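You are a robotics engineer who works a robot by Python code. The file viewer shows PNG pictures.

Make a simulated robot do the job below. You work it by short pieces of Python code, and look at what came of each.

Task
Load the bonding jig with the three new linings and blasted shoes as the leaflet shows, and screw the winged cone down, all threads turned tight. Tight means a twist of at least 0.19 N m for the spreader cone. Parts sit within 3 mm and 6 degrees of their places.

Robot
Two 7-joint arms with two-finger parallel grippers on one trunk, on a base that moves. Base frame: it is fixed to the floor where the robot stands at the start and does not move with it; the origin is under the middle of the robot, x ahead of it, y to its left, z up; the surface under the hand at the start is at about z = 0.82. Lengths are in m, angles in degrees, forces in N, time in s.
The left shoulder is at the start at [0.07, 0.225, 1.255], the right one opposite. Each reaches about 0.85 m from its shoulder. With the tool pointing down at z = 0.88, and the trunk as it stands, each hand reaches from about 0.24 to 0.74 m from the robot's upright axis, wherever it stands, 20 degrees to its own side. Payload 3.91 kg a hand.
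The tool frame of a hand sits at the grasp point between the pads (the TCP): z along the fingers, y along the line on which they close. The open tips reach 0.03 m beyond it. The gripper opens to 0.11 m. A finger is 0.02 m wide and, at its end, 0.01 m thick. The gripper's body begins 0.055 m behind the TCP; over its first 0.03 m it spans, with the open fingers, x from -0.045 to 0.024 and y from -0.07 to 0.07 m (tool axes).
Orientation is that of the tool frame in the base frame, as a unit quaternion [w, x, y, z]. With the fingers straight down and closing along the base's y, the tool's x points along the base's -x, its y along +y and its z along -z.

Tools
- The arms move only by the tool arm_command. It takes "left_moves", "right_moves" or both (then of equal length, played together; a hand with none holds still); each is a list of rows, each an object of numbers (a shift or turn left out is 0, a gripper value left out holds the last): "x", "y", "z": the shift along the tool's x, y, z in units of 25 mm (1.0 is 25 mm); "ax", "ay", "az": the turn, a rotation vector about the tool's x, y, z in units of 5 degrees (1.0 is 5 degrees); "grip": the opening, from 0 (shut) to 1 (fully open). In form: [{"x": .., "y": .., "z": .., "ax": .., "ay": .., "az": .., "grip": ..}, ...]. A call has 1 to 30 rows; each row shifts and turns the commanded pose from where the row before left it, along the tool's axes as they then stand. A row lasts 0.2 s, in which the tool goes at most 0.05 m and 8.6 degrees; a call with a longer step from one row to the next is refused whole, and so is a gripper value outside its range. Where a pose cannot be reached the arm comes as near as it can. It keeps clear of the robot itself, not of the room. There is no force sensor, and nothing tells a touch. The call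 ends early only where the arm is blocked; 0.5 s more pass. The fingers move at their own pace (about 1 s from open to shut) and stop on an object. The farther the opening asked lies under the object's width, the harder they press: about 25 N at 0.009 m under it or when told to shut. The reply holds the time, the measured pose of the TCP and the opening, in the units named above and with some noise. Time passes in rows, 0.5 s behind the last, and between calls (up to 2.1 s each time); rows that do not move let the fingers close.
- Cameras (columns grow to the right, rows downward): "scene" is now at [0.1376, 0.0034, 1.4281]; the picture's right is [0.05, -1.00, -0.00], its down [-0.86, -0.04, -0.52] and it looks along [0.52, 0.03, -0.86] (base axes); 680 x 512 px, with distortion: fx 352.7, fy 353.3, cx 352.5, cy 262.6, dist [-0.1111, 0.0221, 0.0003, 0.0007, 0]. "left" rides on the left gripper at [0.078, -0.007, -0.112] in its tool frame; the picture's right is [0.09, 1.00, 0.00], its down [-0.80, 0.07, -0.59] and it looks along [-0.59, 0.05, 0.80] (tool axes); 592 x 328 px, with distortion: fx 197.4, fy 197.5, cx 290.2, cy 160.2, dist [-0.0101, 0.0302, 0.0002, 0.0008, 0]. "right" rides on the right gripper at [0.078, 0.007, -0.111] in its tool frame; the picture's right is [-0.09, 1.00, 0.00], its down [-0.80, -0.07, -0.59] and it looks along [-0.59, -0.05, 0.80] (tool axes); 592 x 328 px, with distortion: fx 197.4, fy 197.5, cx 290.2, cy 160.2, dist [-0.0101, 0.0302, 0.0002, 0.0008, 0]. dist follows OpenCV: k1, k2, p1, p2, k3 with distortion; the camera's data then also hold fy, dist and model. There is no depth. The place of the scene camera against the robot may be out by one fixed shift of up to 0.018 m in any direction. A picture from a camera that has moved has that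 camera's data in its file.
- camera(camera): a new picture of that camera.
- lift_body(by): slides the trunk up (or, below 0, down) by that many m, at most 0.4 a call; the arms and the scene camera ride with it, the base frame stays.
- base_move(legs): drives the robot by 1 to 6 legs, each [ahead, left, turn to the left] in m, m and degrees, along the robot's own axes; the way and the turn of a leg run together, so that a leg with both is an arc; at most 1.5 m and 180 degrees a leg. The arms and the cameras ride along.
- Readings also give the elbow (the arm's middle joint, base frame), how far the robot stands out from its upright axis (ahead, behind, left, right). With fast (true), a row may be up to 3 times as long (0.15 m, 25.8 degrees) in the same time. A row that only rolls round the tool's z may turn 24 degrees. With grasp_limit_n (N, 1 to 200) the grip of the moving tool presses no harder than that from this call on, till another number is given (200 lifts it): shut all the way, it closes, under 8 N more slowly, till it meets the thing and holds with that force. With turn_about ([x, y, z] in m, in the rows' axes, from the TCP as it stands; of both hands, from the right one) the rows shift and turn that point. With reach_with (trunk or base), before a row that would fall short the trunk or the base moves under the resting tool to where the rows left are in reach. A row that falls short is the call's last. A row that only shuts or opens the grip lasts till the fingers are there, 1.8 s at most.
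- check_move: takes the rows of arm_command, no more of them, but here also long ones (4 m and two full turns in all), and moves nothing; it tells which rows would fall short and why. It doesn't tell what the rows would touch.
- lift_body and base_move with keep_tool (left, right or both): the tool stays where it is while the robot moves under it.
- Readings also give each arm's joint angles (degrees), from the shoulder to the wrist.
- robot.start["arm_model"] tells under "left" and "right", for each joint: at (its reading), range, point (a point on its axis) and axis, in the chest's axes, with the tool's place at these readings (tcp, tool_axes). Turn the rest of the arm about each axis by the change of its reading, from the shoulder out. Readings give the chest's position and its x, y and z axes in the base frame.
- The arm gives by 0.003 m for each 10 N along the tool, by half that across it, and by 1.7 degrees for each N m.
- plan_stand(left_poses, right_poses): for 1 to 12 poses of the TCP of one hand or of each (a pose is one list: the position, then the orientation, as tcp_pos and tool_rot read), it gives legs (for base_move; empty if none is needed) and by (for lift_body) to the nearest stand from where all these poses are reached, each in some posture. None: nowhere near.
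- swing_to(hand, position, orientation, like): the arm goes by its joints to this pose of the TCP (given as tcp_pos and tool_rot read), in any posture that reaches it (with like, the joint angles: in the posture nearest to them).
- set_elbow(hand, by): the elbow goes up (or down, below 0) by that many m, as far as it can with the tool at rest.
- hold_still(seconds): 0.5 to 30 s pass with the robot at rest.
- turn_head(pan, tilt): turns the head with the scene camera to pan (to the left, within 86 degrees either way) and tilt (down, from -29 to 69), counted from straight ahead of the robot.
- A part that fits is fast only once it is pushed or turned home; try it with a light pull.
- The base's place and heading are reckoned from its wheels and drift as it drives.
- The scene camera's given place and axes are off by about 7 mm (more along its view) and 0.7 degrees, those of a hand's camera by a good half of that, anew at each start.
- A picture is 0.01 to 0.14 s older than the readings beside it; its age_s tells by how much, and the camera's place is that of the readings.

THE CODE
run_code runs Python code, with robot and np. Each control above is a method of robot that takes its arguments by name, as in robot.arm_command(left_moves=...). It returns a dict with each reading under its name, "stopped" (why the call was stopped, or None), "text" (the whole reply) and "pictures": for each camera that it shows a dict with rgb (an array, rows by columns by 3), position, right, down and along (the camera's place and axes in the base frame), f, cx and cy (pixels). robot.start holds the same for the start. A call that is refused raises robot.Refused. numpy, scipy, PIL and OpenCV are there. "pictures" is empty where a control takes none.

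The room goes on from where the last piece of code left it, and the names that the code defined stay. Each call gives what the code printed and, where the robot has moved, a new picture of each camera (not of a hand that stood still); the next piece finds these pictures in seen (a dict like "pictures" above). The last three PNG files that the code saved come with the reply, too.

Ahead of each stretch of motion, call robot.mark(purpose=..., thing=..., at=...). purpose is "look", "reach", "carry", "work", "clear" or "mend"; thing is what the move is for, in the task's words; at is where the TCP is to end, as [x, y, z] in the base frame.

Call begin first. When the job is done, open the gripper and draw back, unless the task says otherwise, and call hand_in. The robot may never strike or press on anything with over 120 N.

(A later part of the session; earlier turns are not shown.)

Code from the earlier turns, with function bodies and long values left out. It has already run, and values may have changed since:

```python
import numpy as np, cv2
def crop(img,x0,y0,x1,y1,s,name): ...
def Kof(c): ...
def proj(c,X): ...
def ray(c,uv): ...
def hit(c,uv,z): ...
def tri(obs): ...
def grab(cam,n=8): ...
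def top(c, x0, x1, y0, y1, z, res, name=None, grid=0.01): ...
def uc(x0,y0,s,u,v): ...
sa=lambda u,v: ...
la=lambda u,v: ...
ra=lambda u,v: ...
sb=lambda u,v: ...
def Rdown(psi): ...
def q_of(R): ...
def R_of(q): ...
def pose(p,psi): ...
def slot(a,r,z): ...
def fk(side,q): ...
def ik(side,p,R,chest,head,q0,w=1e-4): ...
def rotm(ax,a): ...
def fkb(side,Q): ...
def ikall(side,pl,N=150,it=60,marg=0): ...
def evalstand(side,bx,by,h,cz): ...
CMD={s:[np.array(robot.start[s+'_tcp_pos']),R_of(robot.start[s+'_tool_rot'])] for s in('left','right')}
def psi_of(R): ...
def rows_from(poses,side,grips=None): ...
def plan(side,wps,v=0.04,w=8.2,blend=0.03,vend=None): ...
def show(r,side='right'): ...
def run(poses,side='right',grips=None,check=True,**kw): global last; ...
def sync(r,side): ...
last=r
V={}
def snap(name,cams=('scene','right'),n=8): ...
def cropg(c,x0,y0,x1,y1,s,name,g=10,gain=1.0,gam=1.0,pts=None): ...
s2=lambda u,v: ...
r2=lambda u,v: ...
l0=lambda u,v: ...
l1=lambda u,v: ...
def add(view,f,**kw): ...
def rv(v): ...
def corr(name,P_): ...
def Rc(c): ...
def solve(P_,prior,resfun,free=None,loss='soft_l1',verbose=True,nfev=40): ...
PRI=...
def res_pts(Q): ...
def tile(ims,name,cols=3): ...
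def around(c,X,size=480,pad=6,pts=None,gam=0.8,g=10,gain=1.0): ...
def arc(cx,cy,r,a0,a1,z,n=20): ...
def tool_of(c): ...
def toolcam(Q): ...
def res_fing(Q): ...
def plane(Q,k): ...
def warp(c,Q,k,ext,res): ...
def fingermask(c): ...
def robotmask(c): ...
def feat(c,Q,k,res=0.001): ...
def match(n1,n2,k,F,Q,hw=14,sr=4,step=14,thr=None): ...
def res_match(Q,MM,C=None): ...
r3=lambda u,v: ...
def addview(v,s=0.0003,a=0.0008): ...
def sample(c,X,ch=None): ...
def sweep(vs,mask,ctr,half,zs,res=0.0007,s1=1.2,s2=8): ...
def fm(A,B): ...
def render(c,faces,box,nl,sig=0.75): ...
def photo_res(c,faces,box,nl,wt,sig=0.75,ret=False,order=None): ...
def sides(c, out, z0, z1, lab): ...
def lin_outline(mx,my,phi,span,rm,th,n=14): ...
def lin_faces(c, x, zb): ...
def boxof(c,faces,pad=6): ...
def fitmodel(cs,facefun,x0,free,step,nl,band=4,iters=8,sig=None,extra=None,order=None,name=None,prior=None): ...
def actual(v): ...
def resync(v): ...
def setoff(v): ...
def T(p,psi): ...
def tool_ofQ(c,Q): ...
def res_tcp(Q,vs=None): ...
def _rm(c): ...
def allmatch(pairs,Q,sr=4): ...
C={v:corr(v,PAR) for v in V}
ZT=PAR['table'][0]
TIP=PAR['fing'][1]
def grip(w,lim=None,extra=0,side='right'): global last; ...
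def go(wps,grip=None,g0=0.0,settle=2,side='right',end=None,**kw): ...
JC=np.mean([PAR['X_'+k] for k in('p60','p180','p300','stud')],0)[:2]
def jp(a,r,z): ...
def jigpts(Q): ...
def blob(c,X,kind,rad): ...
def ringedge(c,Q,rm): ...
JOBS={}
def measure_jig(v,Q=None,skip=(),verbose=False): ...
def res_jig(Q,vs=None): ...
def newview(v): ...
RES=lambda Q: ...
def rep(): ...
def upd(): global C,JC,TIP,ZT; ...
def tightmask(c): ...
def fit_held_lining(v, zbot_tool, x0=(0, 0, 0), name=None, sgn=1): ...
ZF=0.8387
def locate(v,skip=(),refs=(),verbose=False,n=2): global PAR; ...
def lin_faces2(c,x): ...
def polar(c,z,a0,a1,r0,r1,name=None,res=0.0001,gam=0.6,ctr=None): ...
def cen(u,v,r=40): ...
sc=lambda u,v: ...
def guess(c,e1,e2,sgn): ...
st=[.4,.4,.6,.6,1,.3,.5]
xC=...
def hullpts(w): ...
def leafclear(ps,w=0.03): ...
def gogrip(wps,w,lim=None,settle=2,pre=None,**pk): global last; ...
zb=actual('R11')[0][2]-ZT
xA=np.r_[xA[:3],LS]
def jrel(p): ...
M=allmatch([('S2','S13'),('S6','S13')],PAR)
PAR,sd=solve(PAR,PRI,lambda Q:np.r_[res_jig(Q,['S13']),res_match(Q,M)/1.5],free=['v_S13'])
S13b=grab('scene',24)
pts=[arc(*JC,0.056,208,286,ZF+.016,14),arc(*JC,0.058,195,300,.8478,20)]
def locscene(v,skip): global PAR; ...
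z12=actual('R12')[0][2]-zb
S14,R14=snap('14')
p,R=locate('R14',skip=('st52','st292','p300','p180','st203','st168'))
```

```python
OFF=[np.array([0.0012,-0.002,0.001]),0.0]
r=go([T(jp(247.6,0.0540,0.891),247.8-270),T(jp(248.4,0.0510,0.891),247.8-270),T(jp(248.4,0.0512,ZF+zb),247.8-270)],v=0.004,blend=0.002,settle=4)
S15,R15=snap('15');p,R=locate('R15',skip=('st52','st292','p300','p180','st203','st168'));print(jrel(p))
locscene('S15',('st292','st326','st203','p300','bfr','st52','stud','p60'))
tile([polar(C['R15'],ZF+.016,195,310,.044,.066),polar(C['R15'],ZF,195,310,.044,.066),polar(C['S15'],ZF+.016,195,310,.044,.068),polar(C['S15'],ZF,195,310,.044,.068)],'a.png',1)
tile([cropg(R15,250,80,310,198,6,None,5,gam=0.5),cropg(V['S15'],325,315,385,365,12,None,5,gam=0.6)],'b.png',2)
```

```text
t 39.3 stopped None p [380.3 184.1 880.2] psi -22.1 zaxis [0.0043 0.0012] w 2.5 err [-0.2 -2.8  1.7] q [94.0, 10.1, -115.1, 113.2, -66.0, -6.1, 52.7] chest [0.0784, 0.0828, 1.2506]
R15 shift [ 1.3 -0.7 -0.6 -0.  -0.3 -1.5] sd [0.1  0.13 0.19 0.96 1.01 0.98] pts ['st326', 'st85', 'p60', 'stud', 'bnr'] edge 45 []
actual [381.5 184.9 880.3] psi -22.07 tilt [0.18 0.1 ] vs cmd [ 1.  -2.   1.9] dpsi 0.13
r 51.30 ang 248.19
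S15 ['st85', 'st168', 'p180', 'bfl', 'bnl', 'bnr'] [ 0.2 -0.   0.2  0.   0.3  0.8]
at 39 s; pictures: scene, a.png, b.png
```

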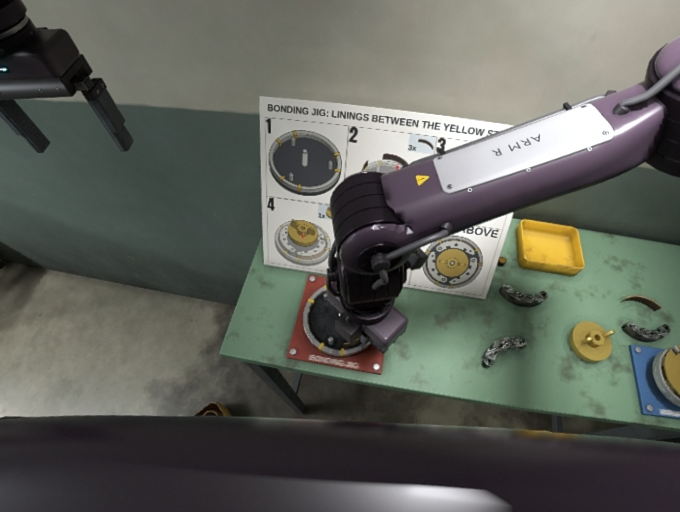

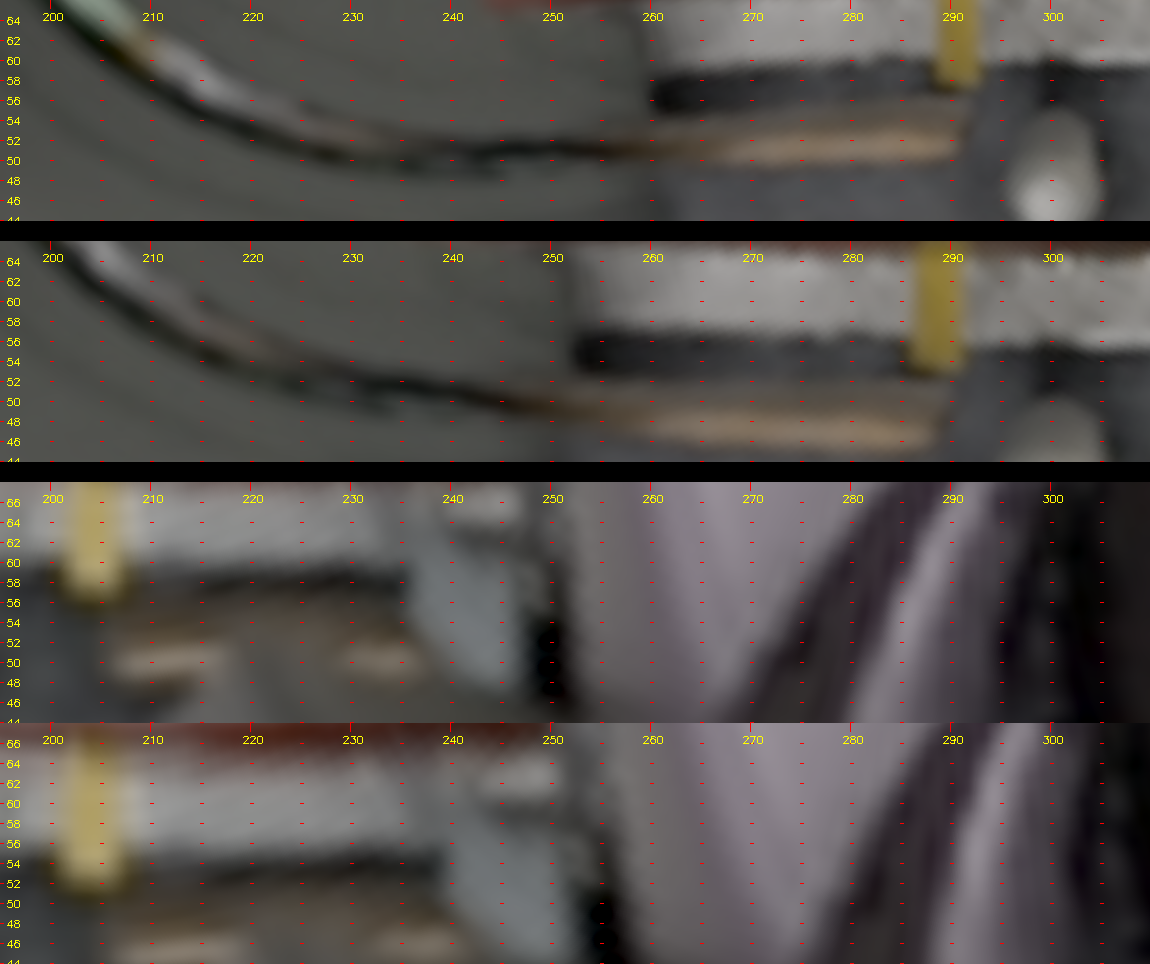

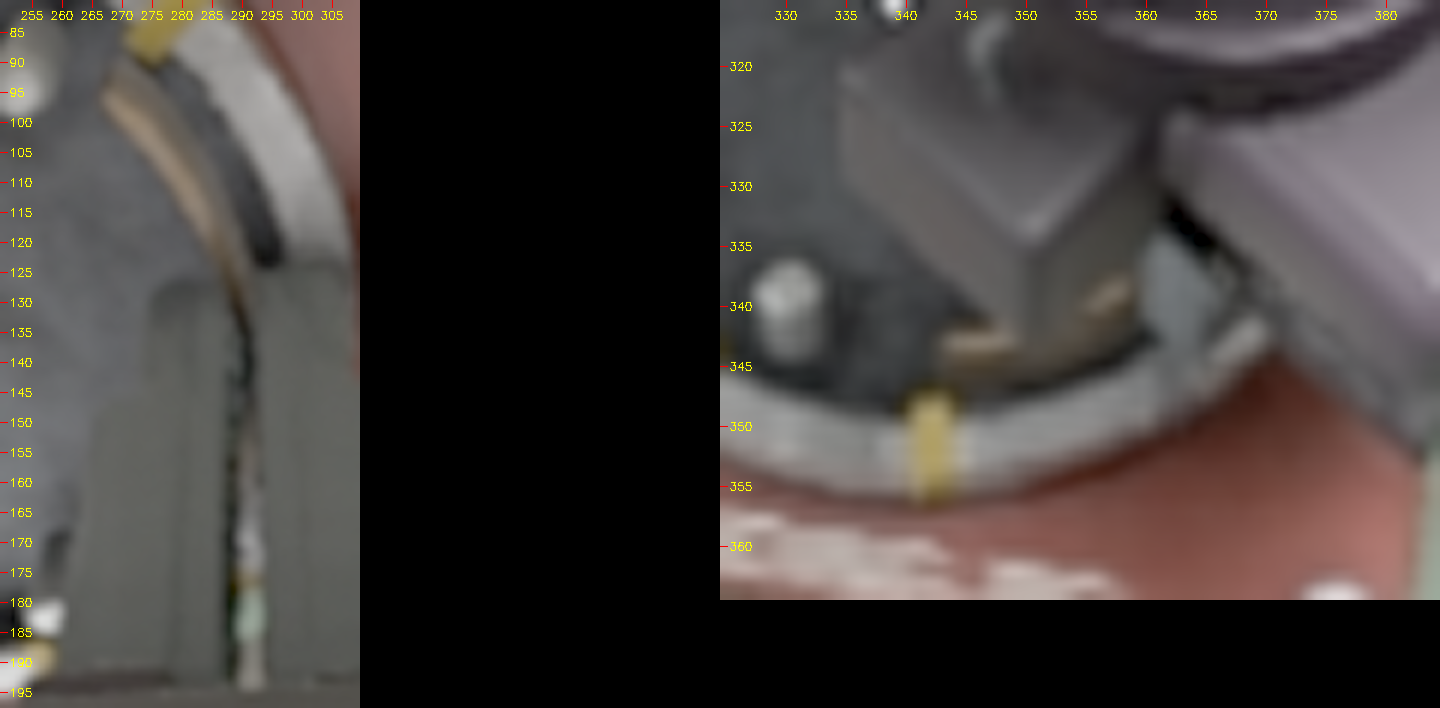

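```python
OFF=[np.array([0.001,-0.002,0.001]),0.1]
robot.mark(purpose='carry',thing='second lining',at=list(jp(247.4,0.0565,0.8795)))
r=go([T(jp(247.5,0.0570,ZF+zb),247.3-270)],v=0.002,settle=3)
S16,R16=snap('16');p,R=locate('R16',skip=('st52','st292','p300','p180','st203','st168'));print(jrel(p))
locscene('S16',('st292','st326','st203','p300','bfr','st52','stud','p60'))
tile([polar(C['R16'],ZF+.016,195,310,.044,.066),polar(C['R16'],.8478,195,310,.044,.066),polar(C['S16'],ZF+.016,195,310,.044,.068)],'a.png',1)
tile([cropg(R16,250,80,310,198,6,None,5,gam=0.5),cropg(V['S16'],325,315,385,365,12,None,5,gam=0.6)],'b.png',2)
```

```text
t 40.8 stopped None p [377.  178.9 878.9] psi -22.5 zaxis [0.0063 0.0008] w 2.5 err [-0.8 -3.   0.4] q [93.9, 10.6, -115.2, 114.5, -66.1, -7.0, 53.9] chest [0.078, 0.0836, 1.2509]
R16 shift [ 1.3  0.2  0.4  0.4 -0.  -0.6] sd [0.1  0.14 0.2  0.98 0.98 1.03] pts ['st326', 'st85', 'p60', 'stud', 'bnr'] edge 45 []
actual [379.  180.4 880.1] psi -22.64 tilt [0.37 0.12] vs cmd [ 1.2 -1.5  1.6] dpsi 0.16
r 56.46 ang 247.49
S16 ['st85', 'st168', 'p180', 'bfl', 'bnl', 'bnr'] [0.1 0.1 0.1 0.  0.2 0.4]
at 41 s; pictures: scene, right, a.png, b.png
```

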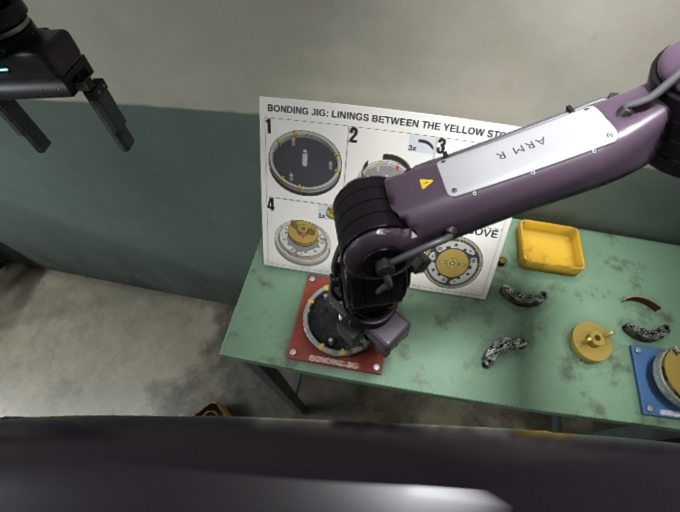

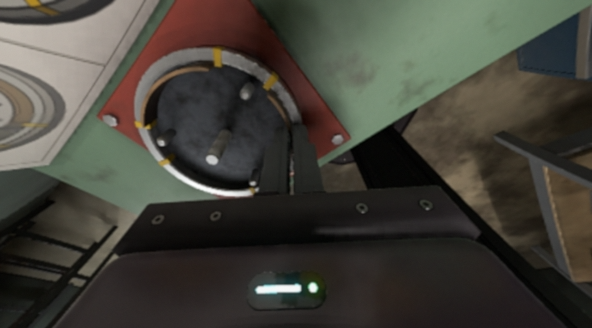

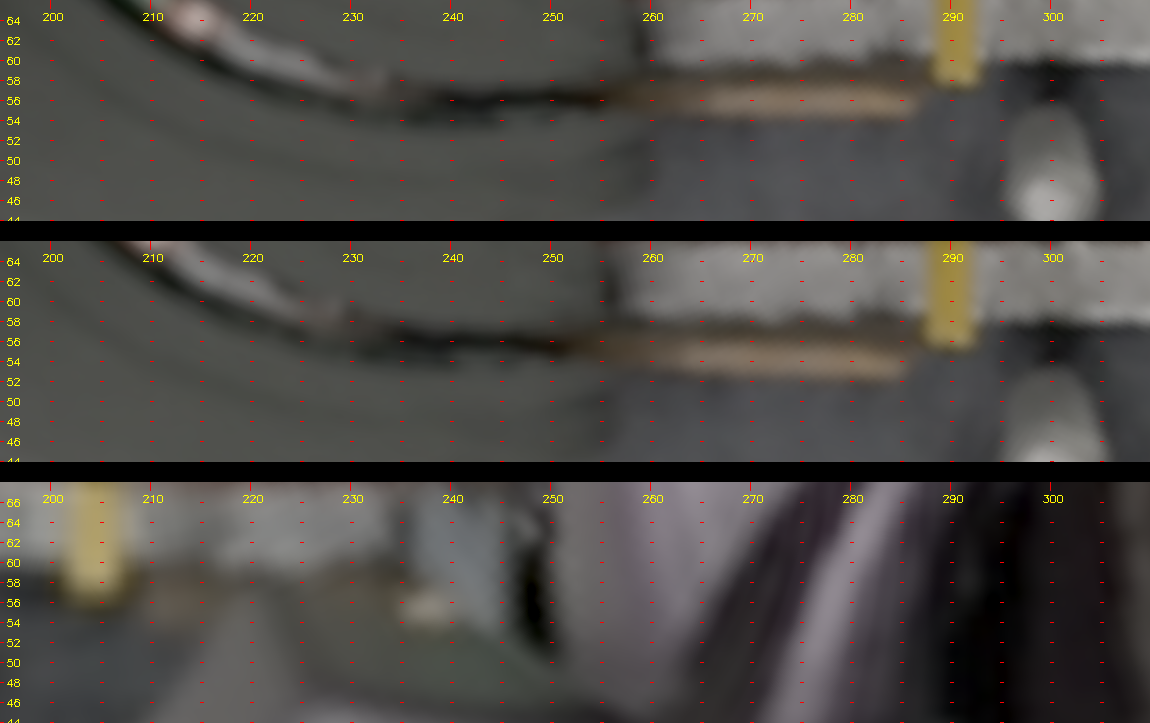

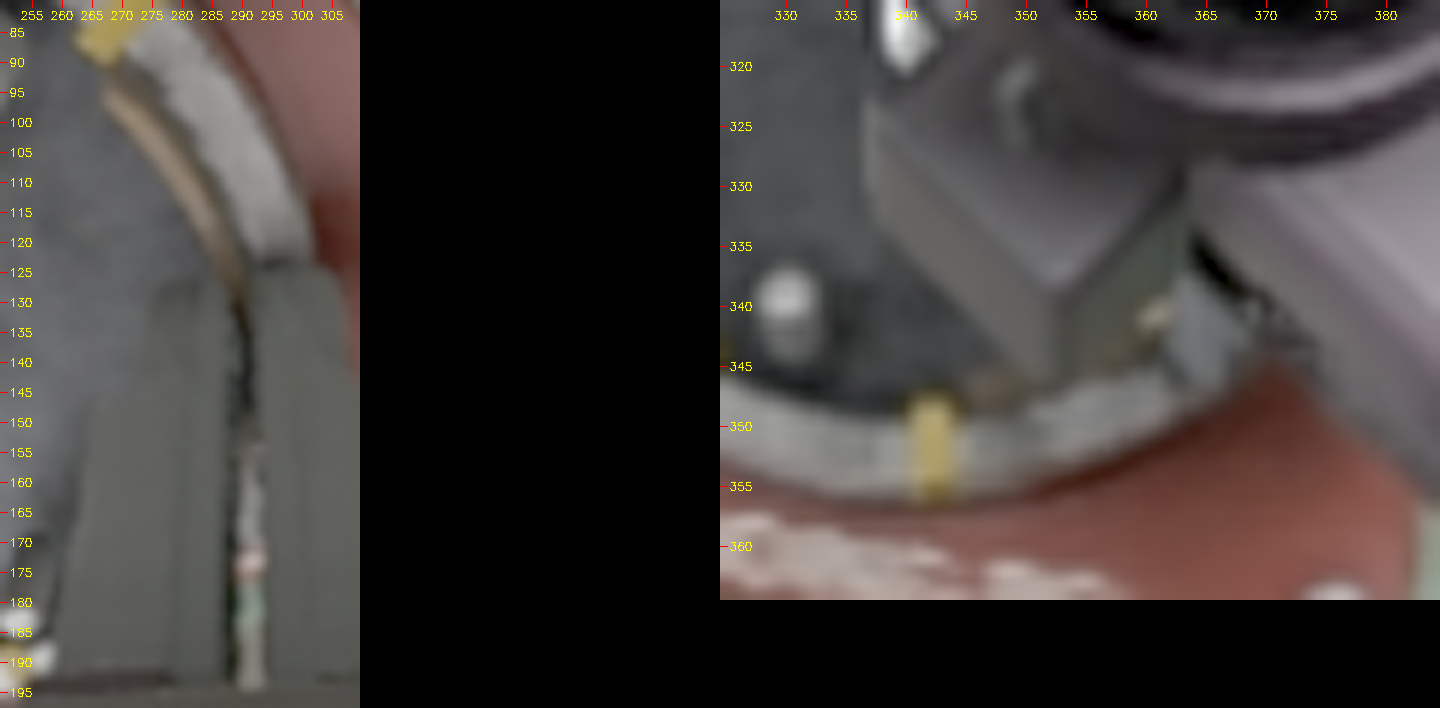

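```python
robot.mark(purpose='clear',thing='second lining',at=list(jp(247.4,0.0565,0.8795)))
r=grip(0.012)
S17,R17=snap('17');p,R=locate('R17',skip=('st52','st292','p300','p180','st203','st168'));print(jrel(p))
tile([polar(C['R17'],ZF+.016,195,310,.044,.066),polar(C['R17'],.8478,195,310,.044,.066)],'a.png',1)
```

```text
t 41.6 stopped None p [377.6 179.9 879.3] psi -22.5 zaxis [-0.0008 -0.0039] w 12.6 err [-0.2 -2.   0.8] q [93.7, 10.7, -115.2, 114.2, -66.1, -6.4, 53.6] chest [0.0776, 0.0833, 1.2509]
R17 shift [ 0.9 -0.  -0.5 -0.2 -0.4 -0.3] sd [0.1  0.14 0.2  1.   1.   1.01] pts ['st326', 'st85', 'p60', 'stud'] edge 46 []
actual [378.  179.6 879.5] psi -22.60 tilt [-0.11 -0.12] vs cmd [ 0.3 -2.3  1. ] dpsi 0.20
r 57.55 ang 246.94
at 42 s; pictures: scene, right, a.png
```

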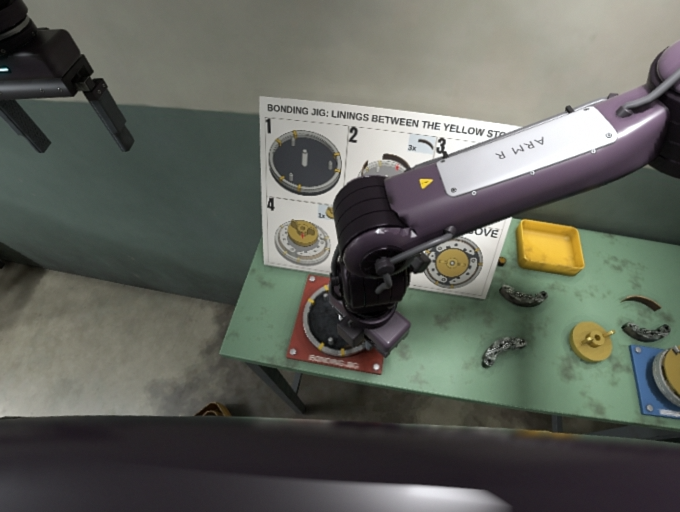

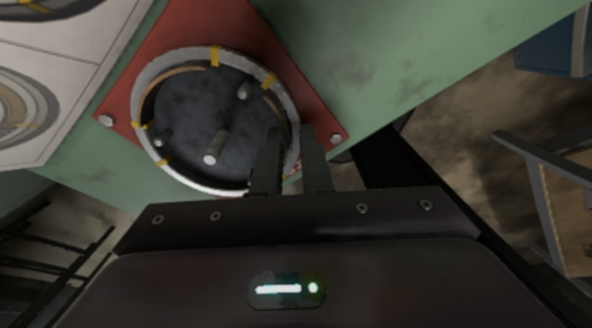

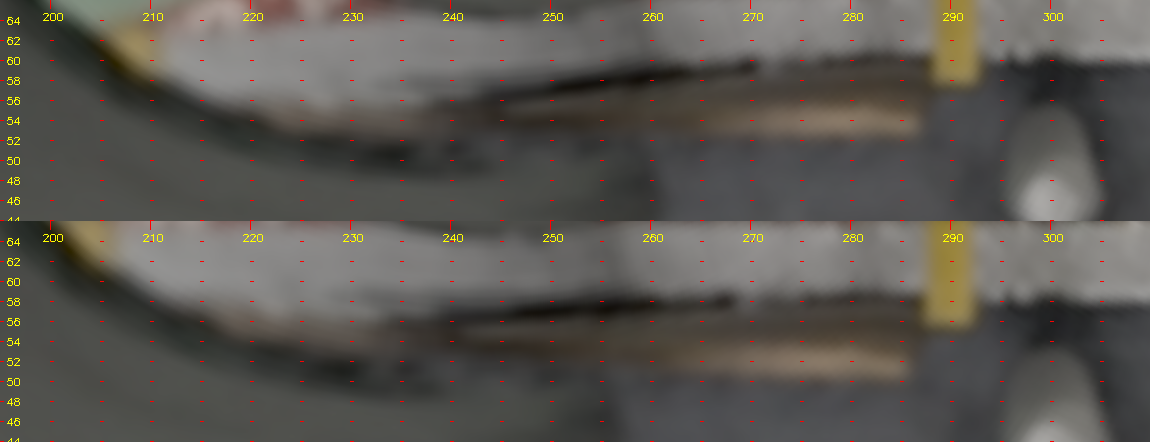

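```python
OFF=[np.array([0.0006,-0.002,0.001]),0.15]
def squeeze(a,psi,lim=8):
    global last
    ps=plan('right',[T(jp(a,0.0605,ZF+0.0405),psi),T(jp(a,0.0605,ZF+0.004+TIP),psi)],v=0.004,blend=0.002)
    rows=[{'grip':0.021/0.11}]+rows_from(ps,'right')+[{},{'grip':0.0}]
    r=robot.arm_command(right_moves=rows,grasp_limit_n=lim);last=r;CMD['right']=[ps[-1][0].copy(),ps[-1][1].copy()];show(r)
    if r['stopped']: print(r['text'])
    return r
robot.mark(purpose='work',thing='second lining',at=list(jp(247.05,0.0605,0.8715)))
r=squeeze(247.05,247.05-270)
S18,R18=snap('18');p,R=locate('R18',skip=('st52','st292','p300','p180','st203','st168'));print(jrel(p))
tile([polar(C['R18'],ZF+.016,195,310,.044,.066),polar(C['R18'],.8478,195,310,.044,.066)],'a.png',1)
cropg(R18,230,60,330,198,7,'b.png',5,gam=0.55)
```

```text
t 48.2 stopped None p [377.  176.1 870.8] psi -23.1 zaxis [-0.0024 -0.0016] w 10.7 err [ 0.6 -2.7  0.3] q [92.8, 10.9, -116.0, 114.0, -65.6, -7.6, 53.4] chest [0.0775, 0.0833, 1.2509]
R18 shift [ 0.9  0.4 -0.6  1.  -0.3 -0.6] sd [0.1  0.15 0.2  1.   0.99 0.97] pts ['st326', 'st85', 'p60', 'stud'] edge 40 []
actual [377.9 176.4 871.5] psi -23.12 tilt [-0.12 -0.19] vs cmd [ 1.5 -2.4  1. ] dpsi -0.02
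r 60.58 ang 247.98
at 58 s; pictures: scene, right, a.png, b.png
```

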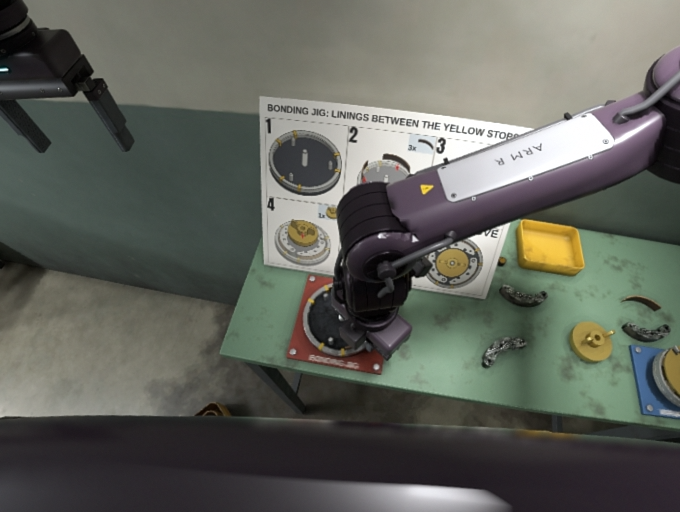

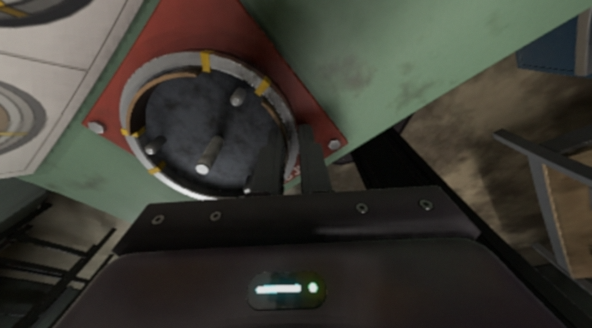

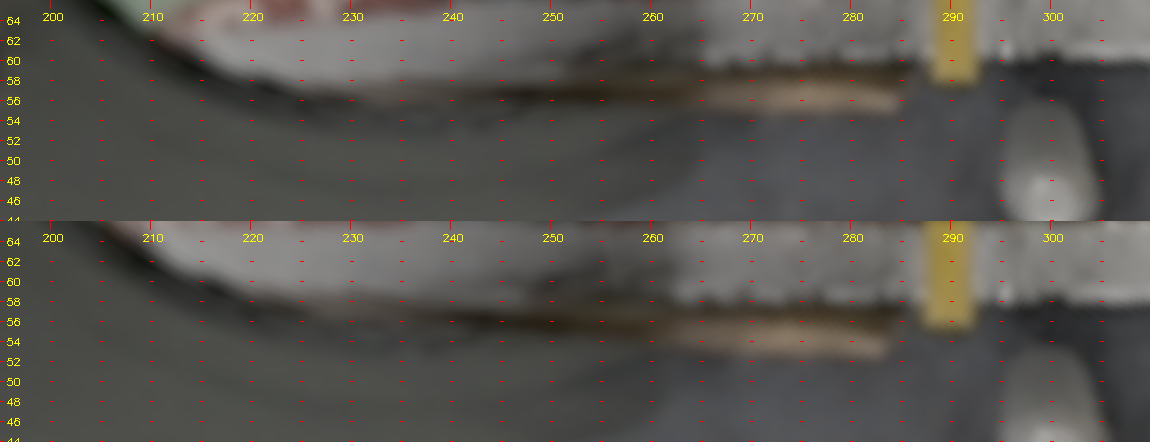

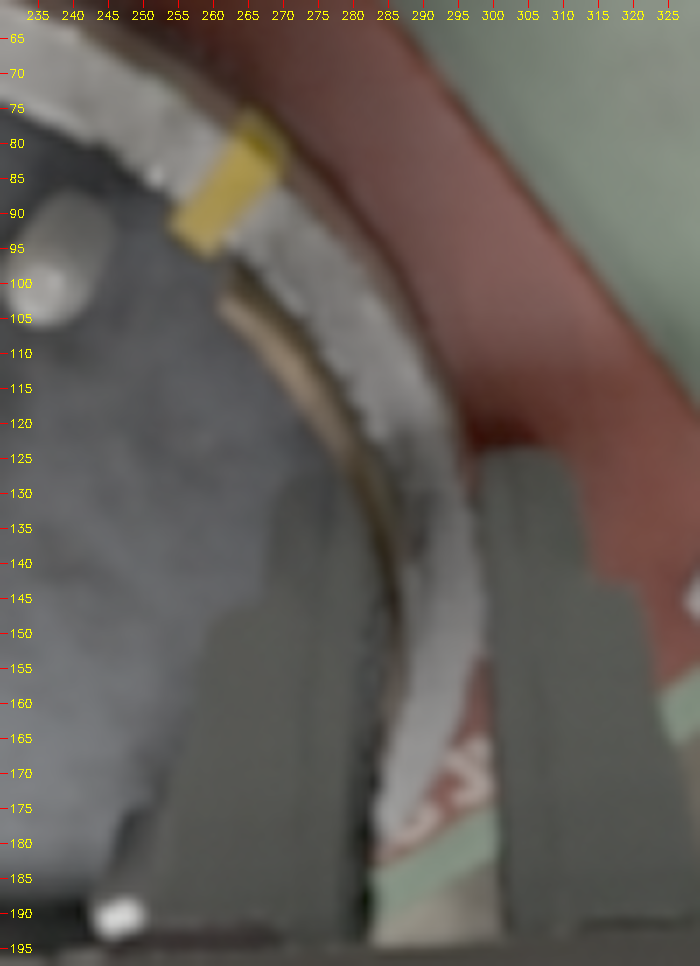

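```python
def release_go(w,wps,grip2=None,g0=0.4,settle=3,lim=200,**pk):
    global last
    ps=plan('right',wps,**pk);n=len(ps);ps=ps+[ps[-1]]*settle
    rows=rows_from(ps,'right')
    if grip2 is not None: rows[int(g0*n)]['grip']=grip2/0.11
    rows=[{'grip':w/0.11}]+rows
    print('leaf',round(leafclear(ps),3),'rows',len(rows))
    t=robot.check_move(right_moves=rows[:30])['text']
    if 'would fall short' in t: print('NOT RUN',t);return None
    for k in range(0,len(rows),30):
        r=robot.arm_command(right_moves=rows[k:k+30],**({'grasp_limit_n':lim} if k==0 else {}));last=r
        if r['stopped']: print(r['text']);sync(r,'right');return r
    CMD['right']=[ps[-1][0].copy(),ps[-1][1].copy()];show(r);return r
OFF=[np.array([0.0001,-0.002,0.0008]),0.0]
p,R=CMD['right'];a0=psi_of(R)
wps=[(p+[0,0,0.07],a0),([0.48,0.0,0.945],-50),T([xC[0]/1e3,xC[1]/1e3,0.935],-85.4),T([xC[0]/1e3,xC[1]/1e3,0.90],-85.4)]
robot.mark(purpose='reach',thing='third lining',at=[0.649,-0.2824,0.861])
r=release_go(0.021,wps,blend=0.035,v=0.042)
S19,R19=snap('19');locate('R19',skip=None,refs=('R0','R1','R10','S0'))
LS=[77.0,56.3,2.5,16.2];xA=np.r_[xA[:3],LS];xC=np.r_[xC[:3],LS]
xC2=fitmodel([C['R19']],lambda c,x:lin_faces(c,x,ZT),xC,[0,1,2],st,3,order=[2,2,1],name='a.png')
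cropg(R19,200,0,592,200,3,'b.png',20,gam=0.6)
cropg(S19,290,270,400,370,10,'c.png',gam=0.8)
```

```text
leaf 0.062 rows 20
t 64.4 stopped None p [ 649.2 -280.2  901. ] psi -85.4 zaxis [0.0014 0.0015] w 21.5 err [0.2 0.2 1.8] q [104.7, 78.0, -125.1, 82.4, -69.6, 5.7, 19.5] chest [0.0783, 0.0797, 1.2527]
R19 shift [-0.2 -0.2  0.3 -0.3 -0.2 -0. ] sd [0.53 0.53 0.54 1.05 1.04 1.03] pts None edge 0 []
actual [ 649.4 -280.4  900.9] psi -85.37 tilt [0.04 0.14] vs cmd [ 0.4 -0.   1.7] dpsi 0.03
fit [ 649.42 -280.78    5.87   77.     56.3     2.5    16.2 ] rms 7.9 sd [0.2 0.5 0.6]
at 64 s; pictures: scene, right, a.png, b.png, c.png
```

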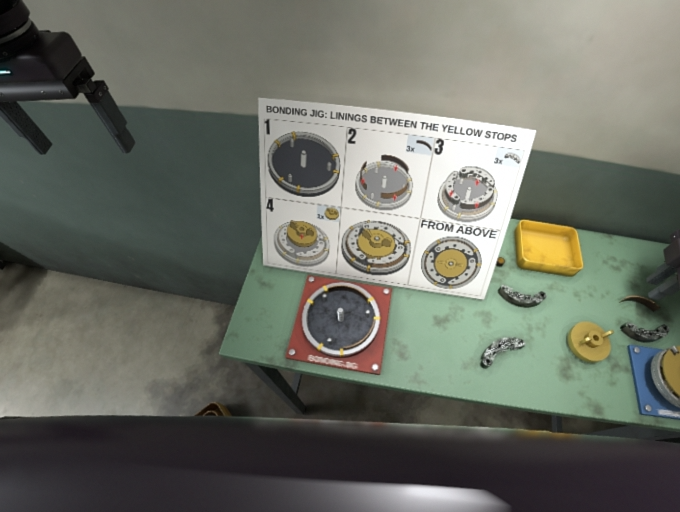

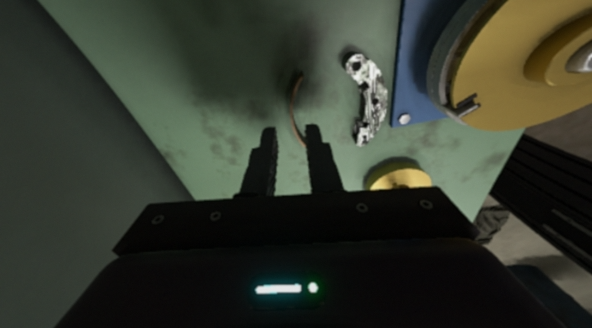

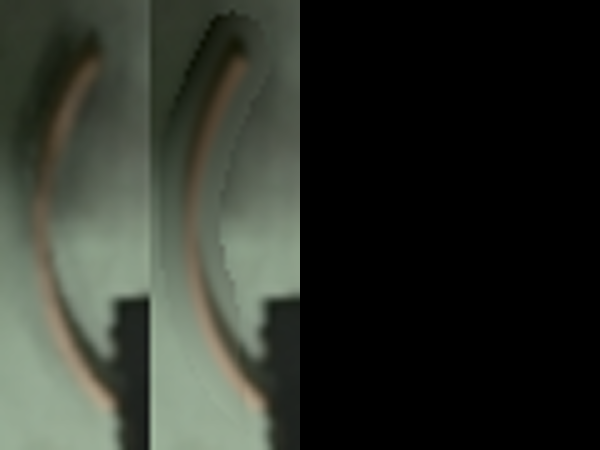

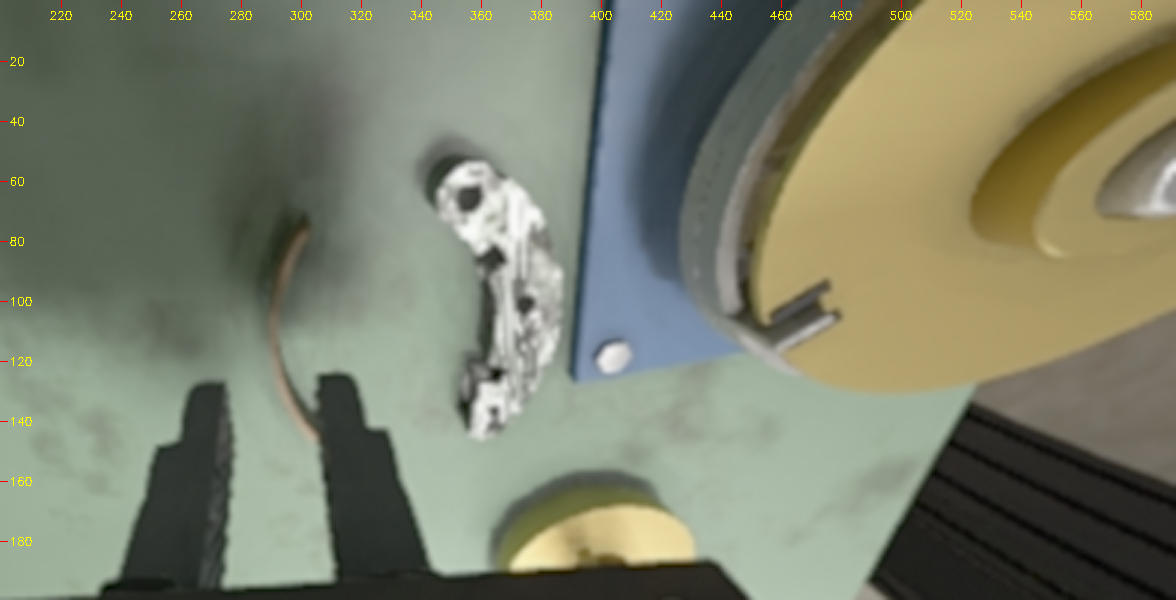

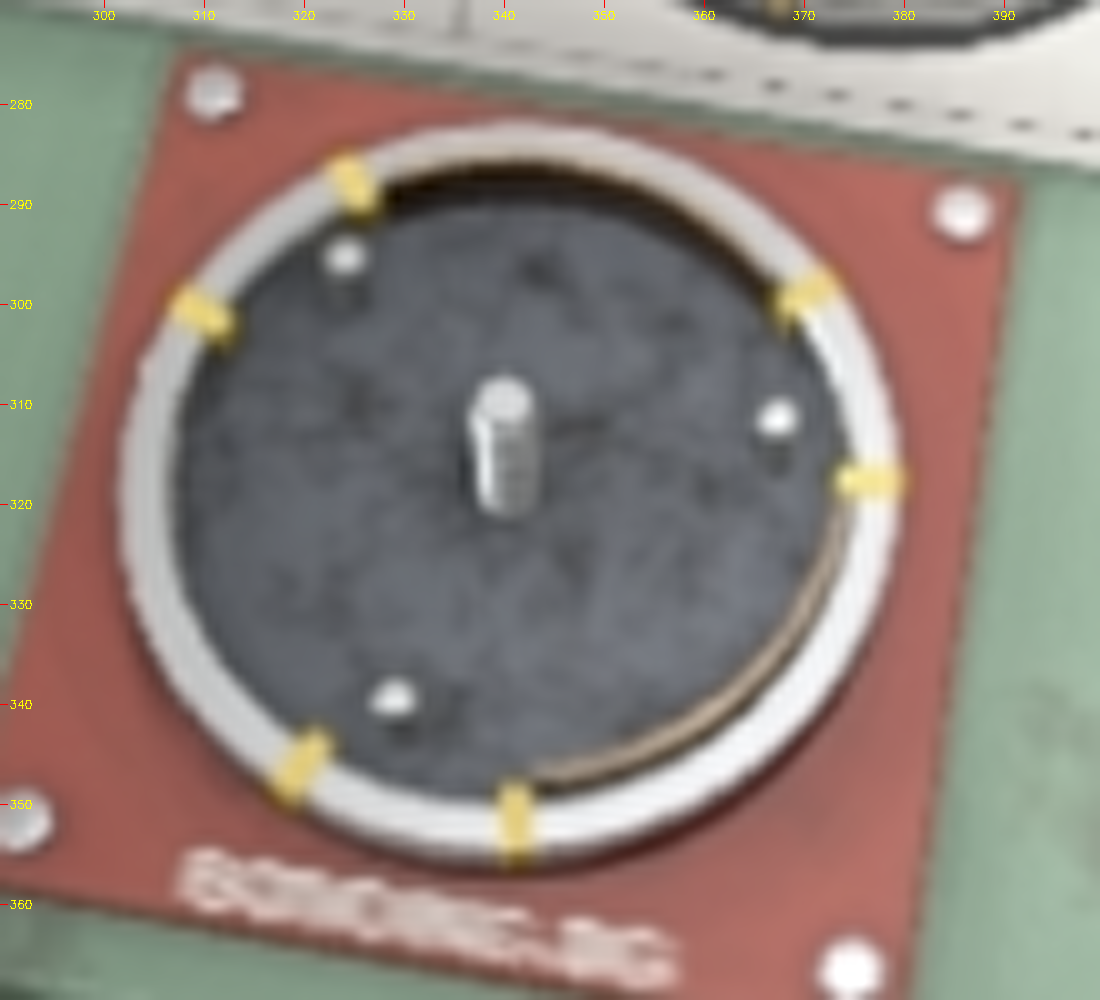

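```python
OFF=[np.array([0.0004,-0.0003,0.0012]),0.0]
r=gogrip([T([0.649,-0.2809,0.8604],-84.6)],0,14,pre=0.016,v=0.018,settle=3)
S20,R20=snap('20');locate('R20',skip=None,refs=('R0','R19'))
zb=actual('R20')[0][2]-ZT;print(zb)
hC=fit_held_lining('R20',zb,(0,0,0),'b.png',sgn=1)
tile([cropg(V[v],270,70,330,160,8,None,5,gam=0.5) for v in('R5','R20')],'a.png',2)
```

```text
t 67.1 stopped None p [ 651.1 -281.6  858.4] psi -84.4 zaxis [-0.0015  0.0013] w 2.2 err [ 2.5 -1.  -0.8] q [97.9, 75.7, -125.3, 79.8, -62.8, 6.6, 19.1] chest [0.0783, 0.08, 1.2506]
R20 shift [ 0.8  0.6  0.1 -0.3  0.5 -0.3] sd [0.64 0.58 0.53 1.04 1.09 1.05] pts None edge 0 []
actual [ 650.1 -282.5  858.5] psi -84.35 tilt [0.03 0.12] vs cmd [ 1.5 -1.9 -0.7] dpsi 0.25
0.0377047835503278
fit [-0.37  2.08 -5.44  0.  ] rms 2.6 sd [0.27 0.63 1.11]
at 67 s; pictures: scene, right, b.png, a.png
```

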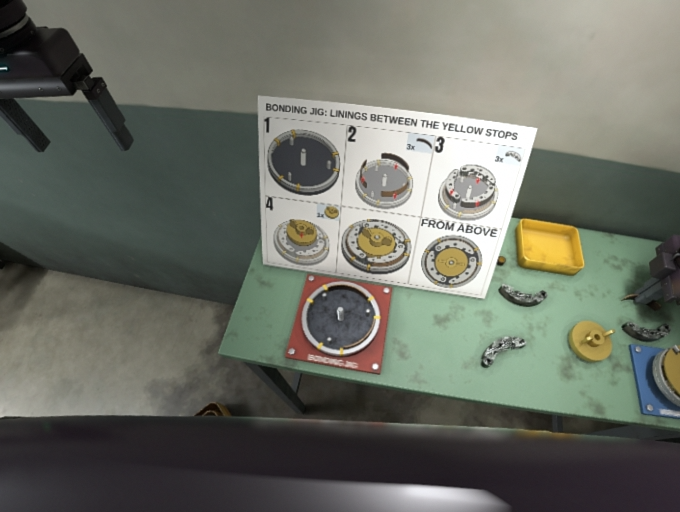

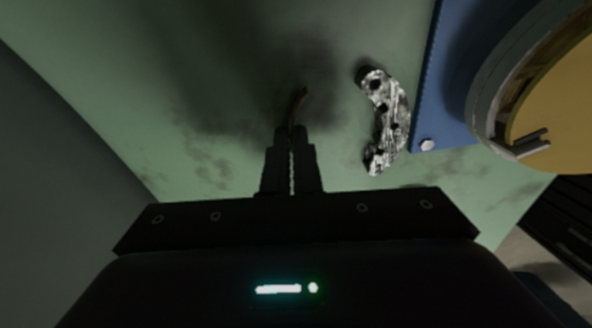

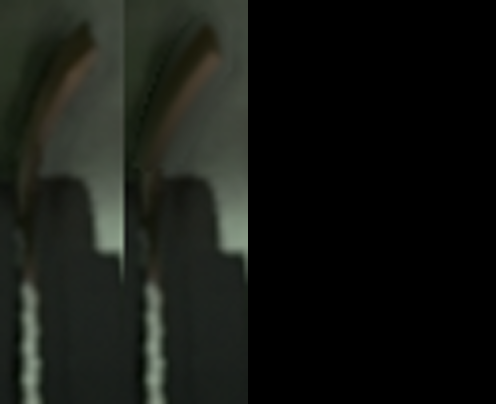

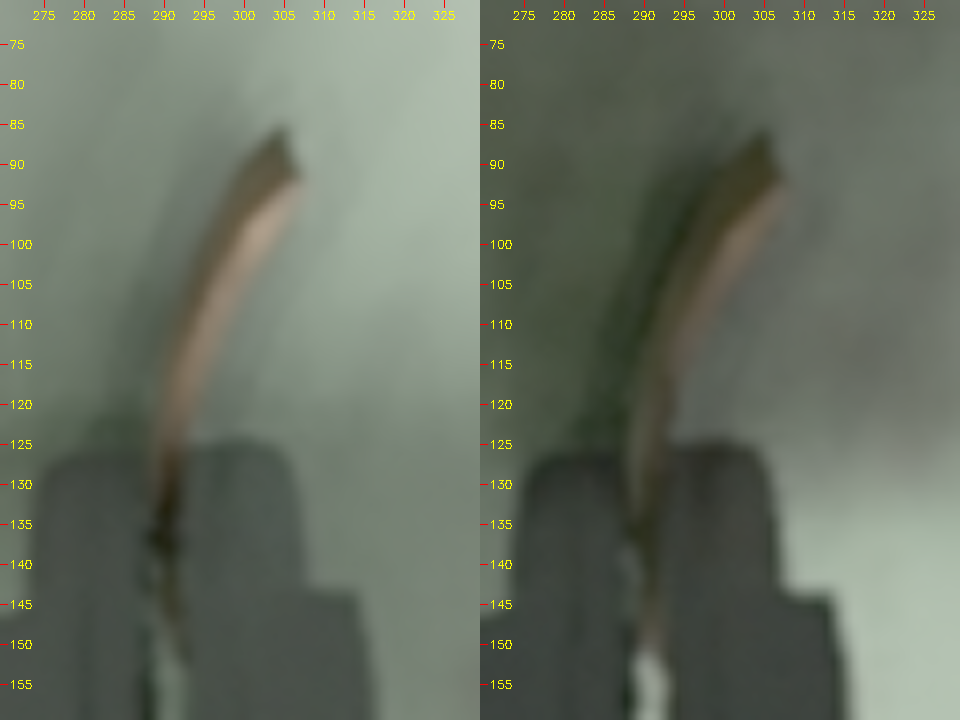

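```python
tc=toolcam(PAR)
def toolhit(uv,z):
    d=ray(tc,uv)[0];return tc['position']+d*(z-tc['position'][2])/d[2]
for nm,uv,z in(('A top',(307.0,92.3),.0235),('A bot',(304.7,85.5),.0397),('C top',(307.4,91.8),.0215),('C bot',(305.2,85.8),.0377)):
    X=toolhit(uv,z)*1e3;print(nm,np.round(X,1),np.degrees(np.arctan2(X[0],56-X[1])))
OFF=[np.array([0.0008,-0.002,0.001]),0.1]
p,R=CMD['right'];a0=psi_of(R)
a=127.05+1.5;tg=jp(a,0.054,0.893)
wps=[(p+[0,0,0.085],a0),([0.47,0.02,0.95],-10),T(tg+[0,0,0.05],a-90),T(tg,a-90)]
print(leafclear(plan('right',wps,blend=0.035),0.003))
robot.mark(purpose='carry',thing='third lining',at=list(jp(a,0.056,0.877)))
r=go(wps,blend=0.035,v=0.04,settle=3)
S21,R21=snap('21');p,R=locate('R21',verbose=True,skip=('st85',));print(jrel(p))
locscene('S21',('st52','st85','st168','p60','p180','stud','bfl','st326'))
z=p[2]-zb
tile([polar(C['R21'],z+.0162,75,185,.044,.066),polar(C['R21'],z,75,185,.044,.066),polar(C['S21'],z+.0162,75,185,.044,.068),polar(C['S21'],.848,75,185,.044,.068)],'a.png',1)
cropg(R21,230,10,480,200,5,'b.png',gam=0.6)
cropg(S21,290,270,400,370,10,'c.png',gam=0.7)
```

```text
A top [34.9 13.6 23.5] 39.52229617601627
A bot [34.9 13.1 39.7] 39.162576986839895
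C top [35.9 13.8 21.5] 40.36175241377677
C bot [35.2 13.4 37.7] 39.58133475838392
0.05966144305371993
t 72.6 stopped None p [367.1 275.  891. ] psi 38.4 zaxis [-0.0007  0.0019] w 2.2 err [ 1.  -1.8 -1. ] q [96.5, -6.0, -113.7, 97.8, -64.9, 3.0, -5.6] chest [0.0785, 0.0829, 1.252]
st326 None
st52 (array([345.3,  42.1]), np.float64(44.6), array([ 0.07, -0.52]))
st292 (array([418.7, 137.8]), np.float64(40.5), array([ 0.02, -0.21]))
p60 (array([337.7,  72.7]), np.float64(19.8), array([-0.1 ,  0.16]))
p300 (array([411.8, 129.5]), np.float64(21.4), array([0.08, 0.28]))
stud None
bfr (array([477.8,  65.2]), np.float64(84.6), array([0.37, 0.49]))
R21 shift [ 1.6  0.  -1.2  0.4 -0.3  0.1] sd [0.1  0.14 0.27 1.03 1.05 0.98] pts ['st52', 'st292', 'p60', 'p300', 'bfr'] edge 35 []
actual [368.1 274.8 892.3] psi 38.28 tilt [-0.14  0.03] vs cmd [ 2.  -1.9  0.3] dpsi -0.17
r 53.33 ang 127.54
S21 ['st203', 'st292', 'p300', 'bnl', 'bnr', 'bfr'] [-0.   0.1 -0.2  0.2 -0.   0.3]
at 73 s; pictures: scene, right, a.png, b.png, c.png
```

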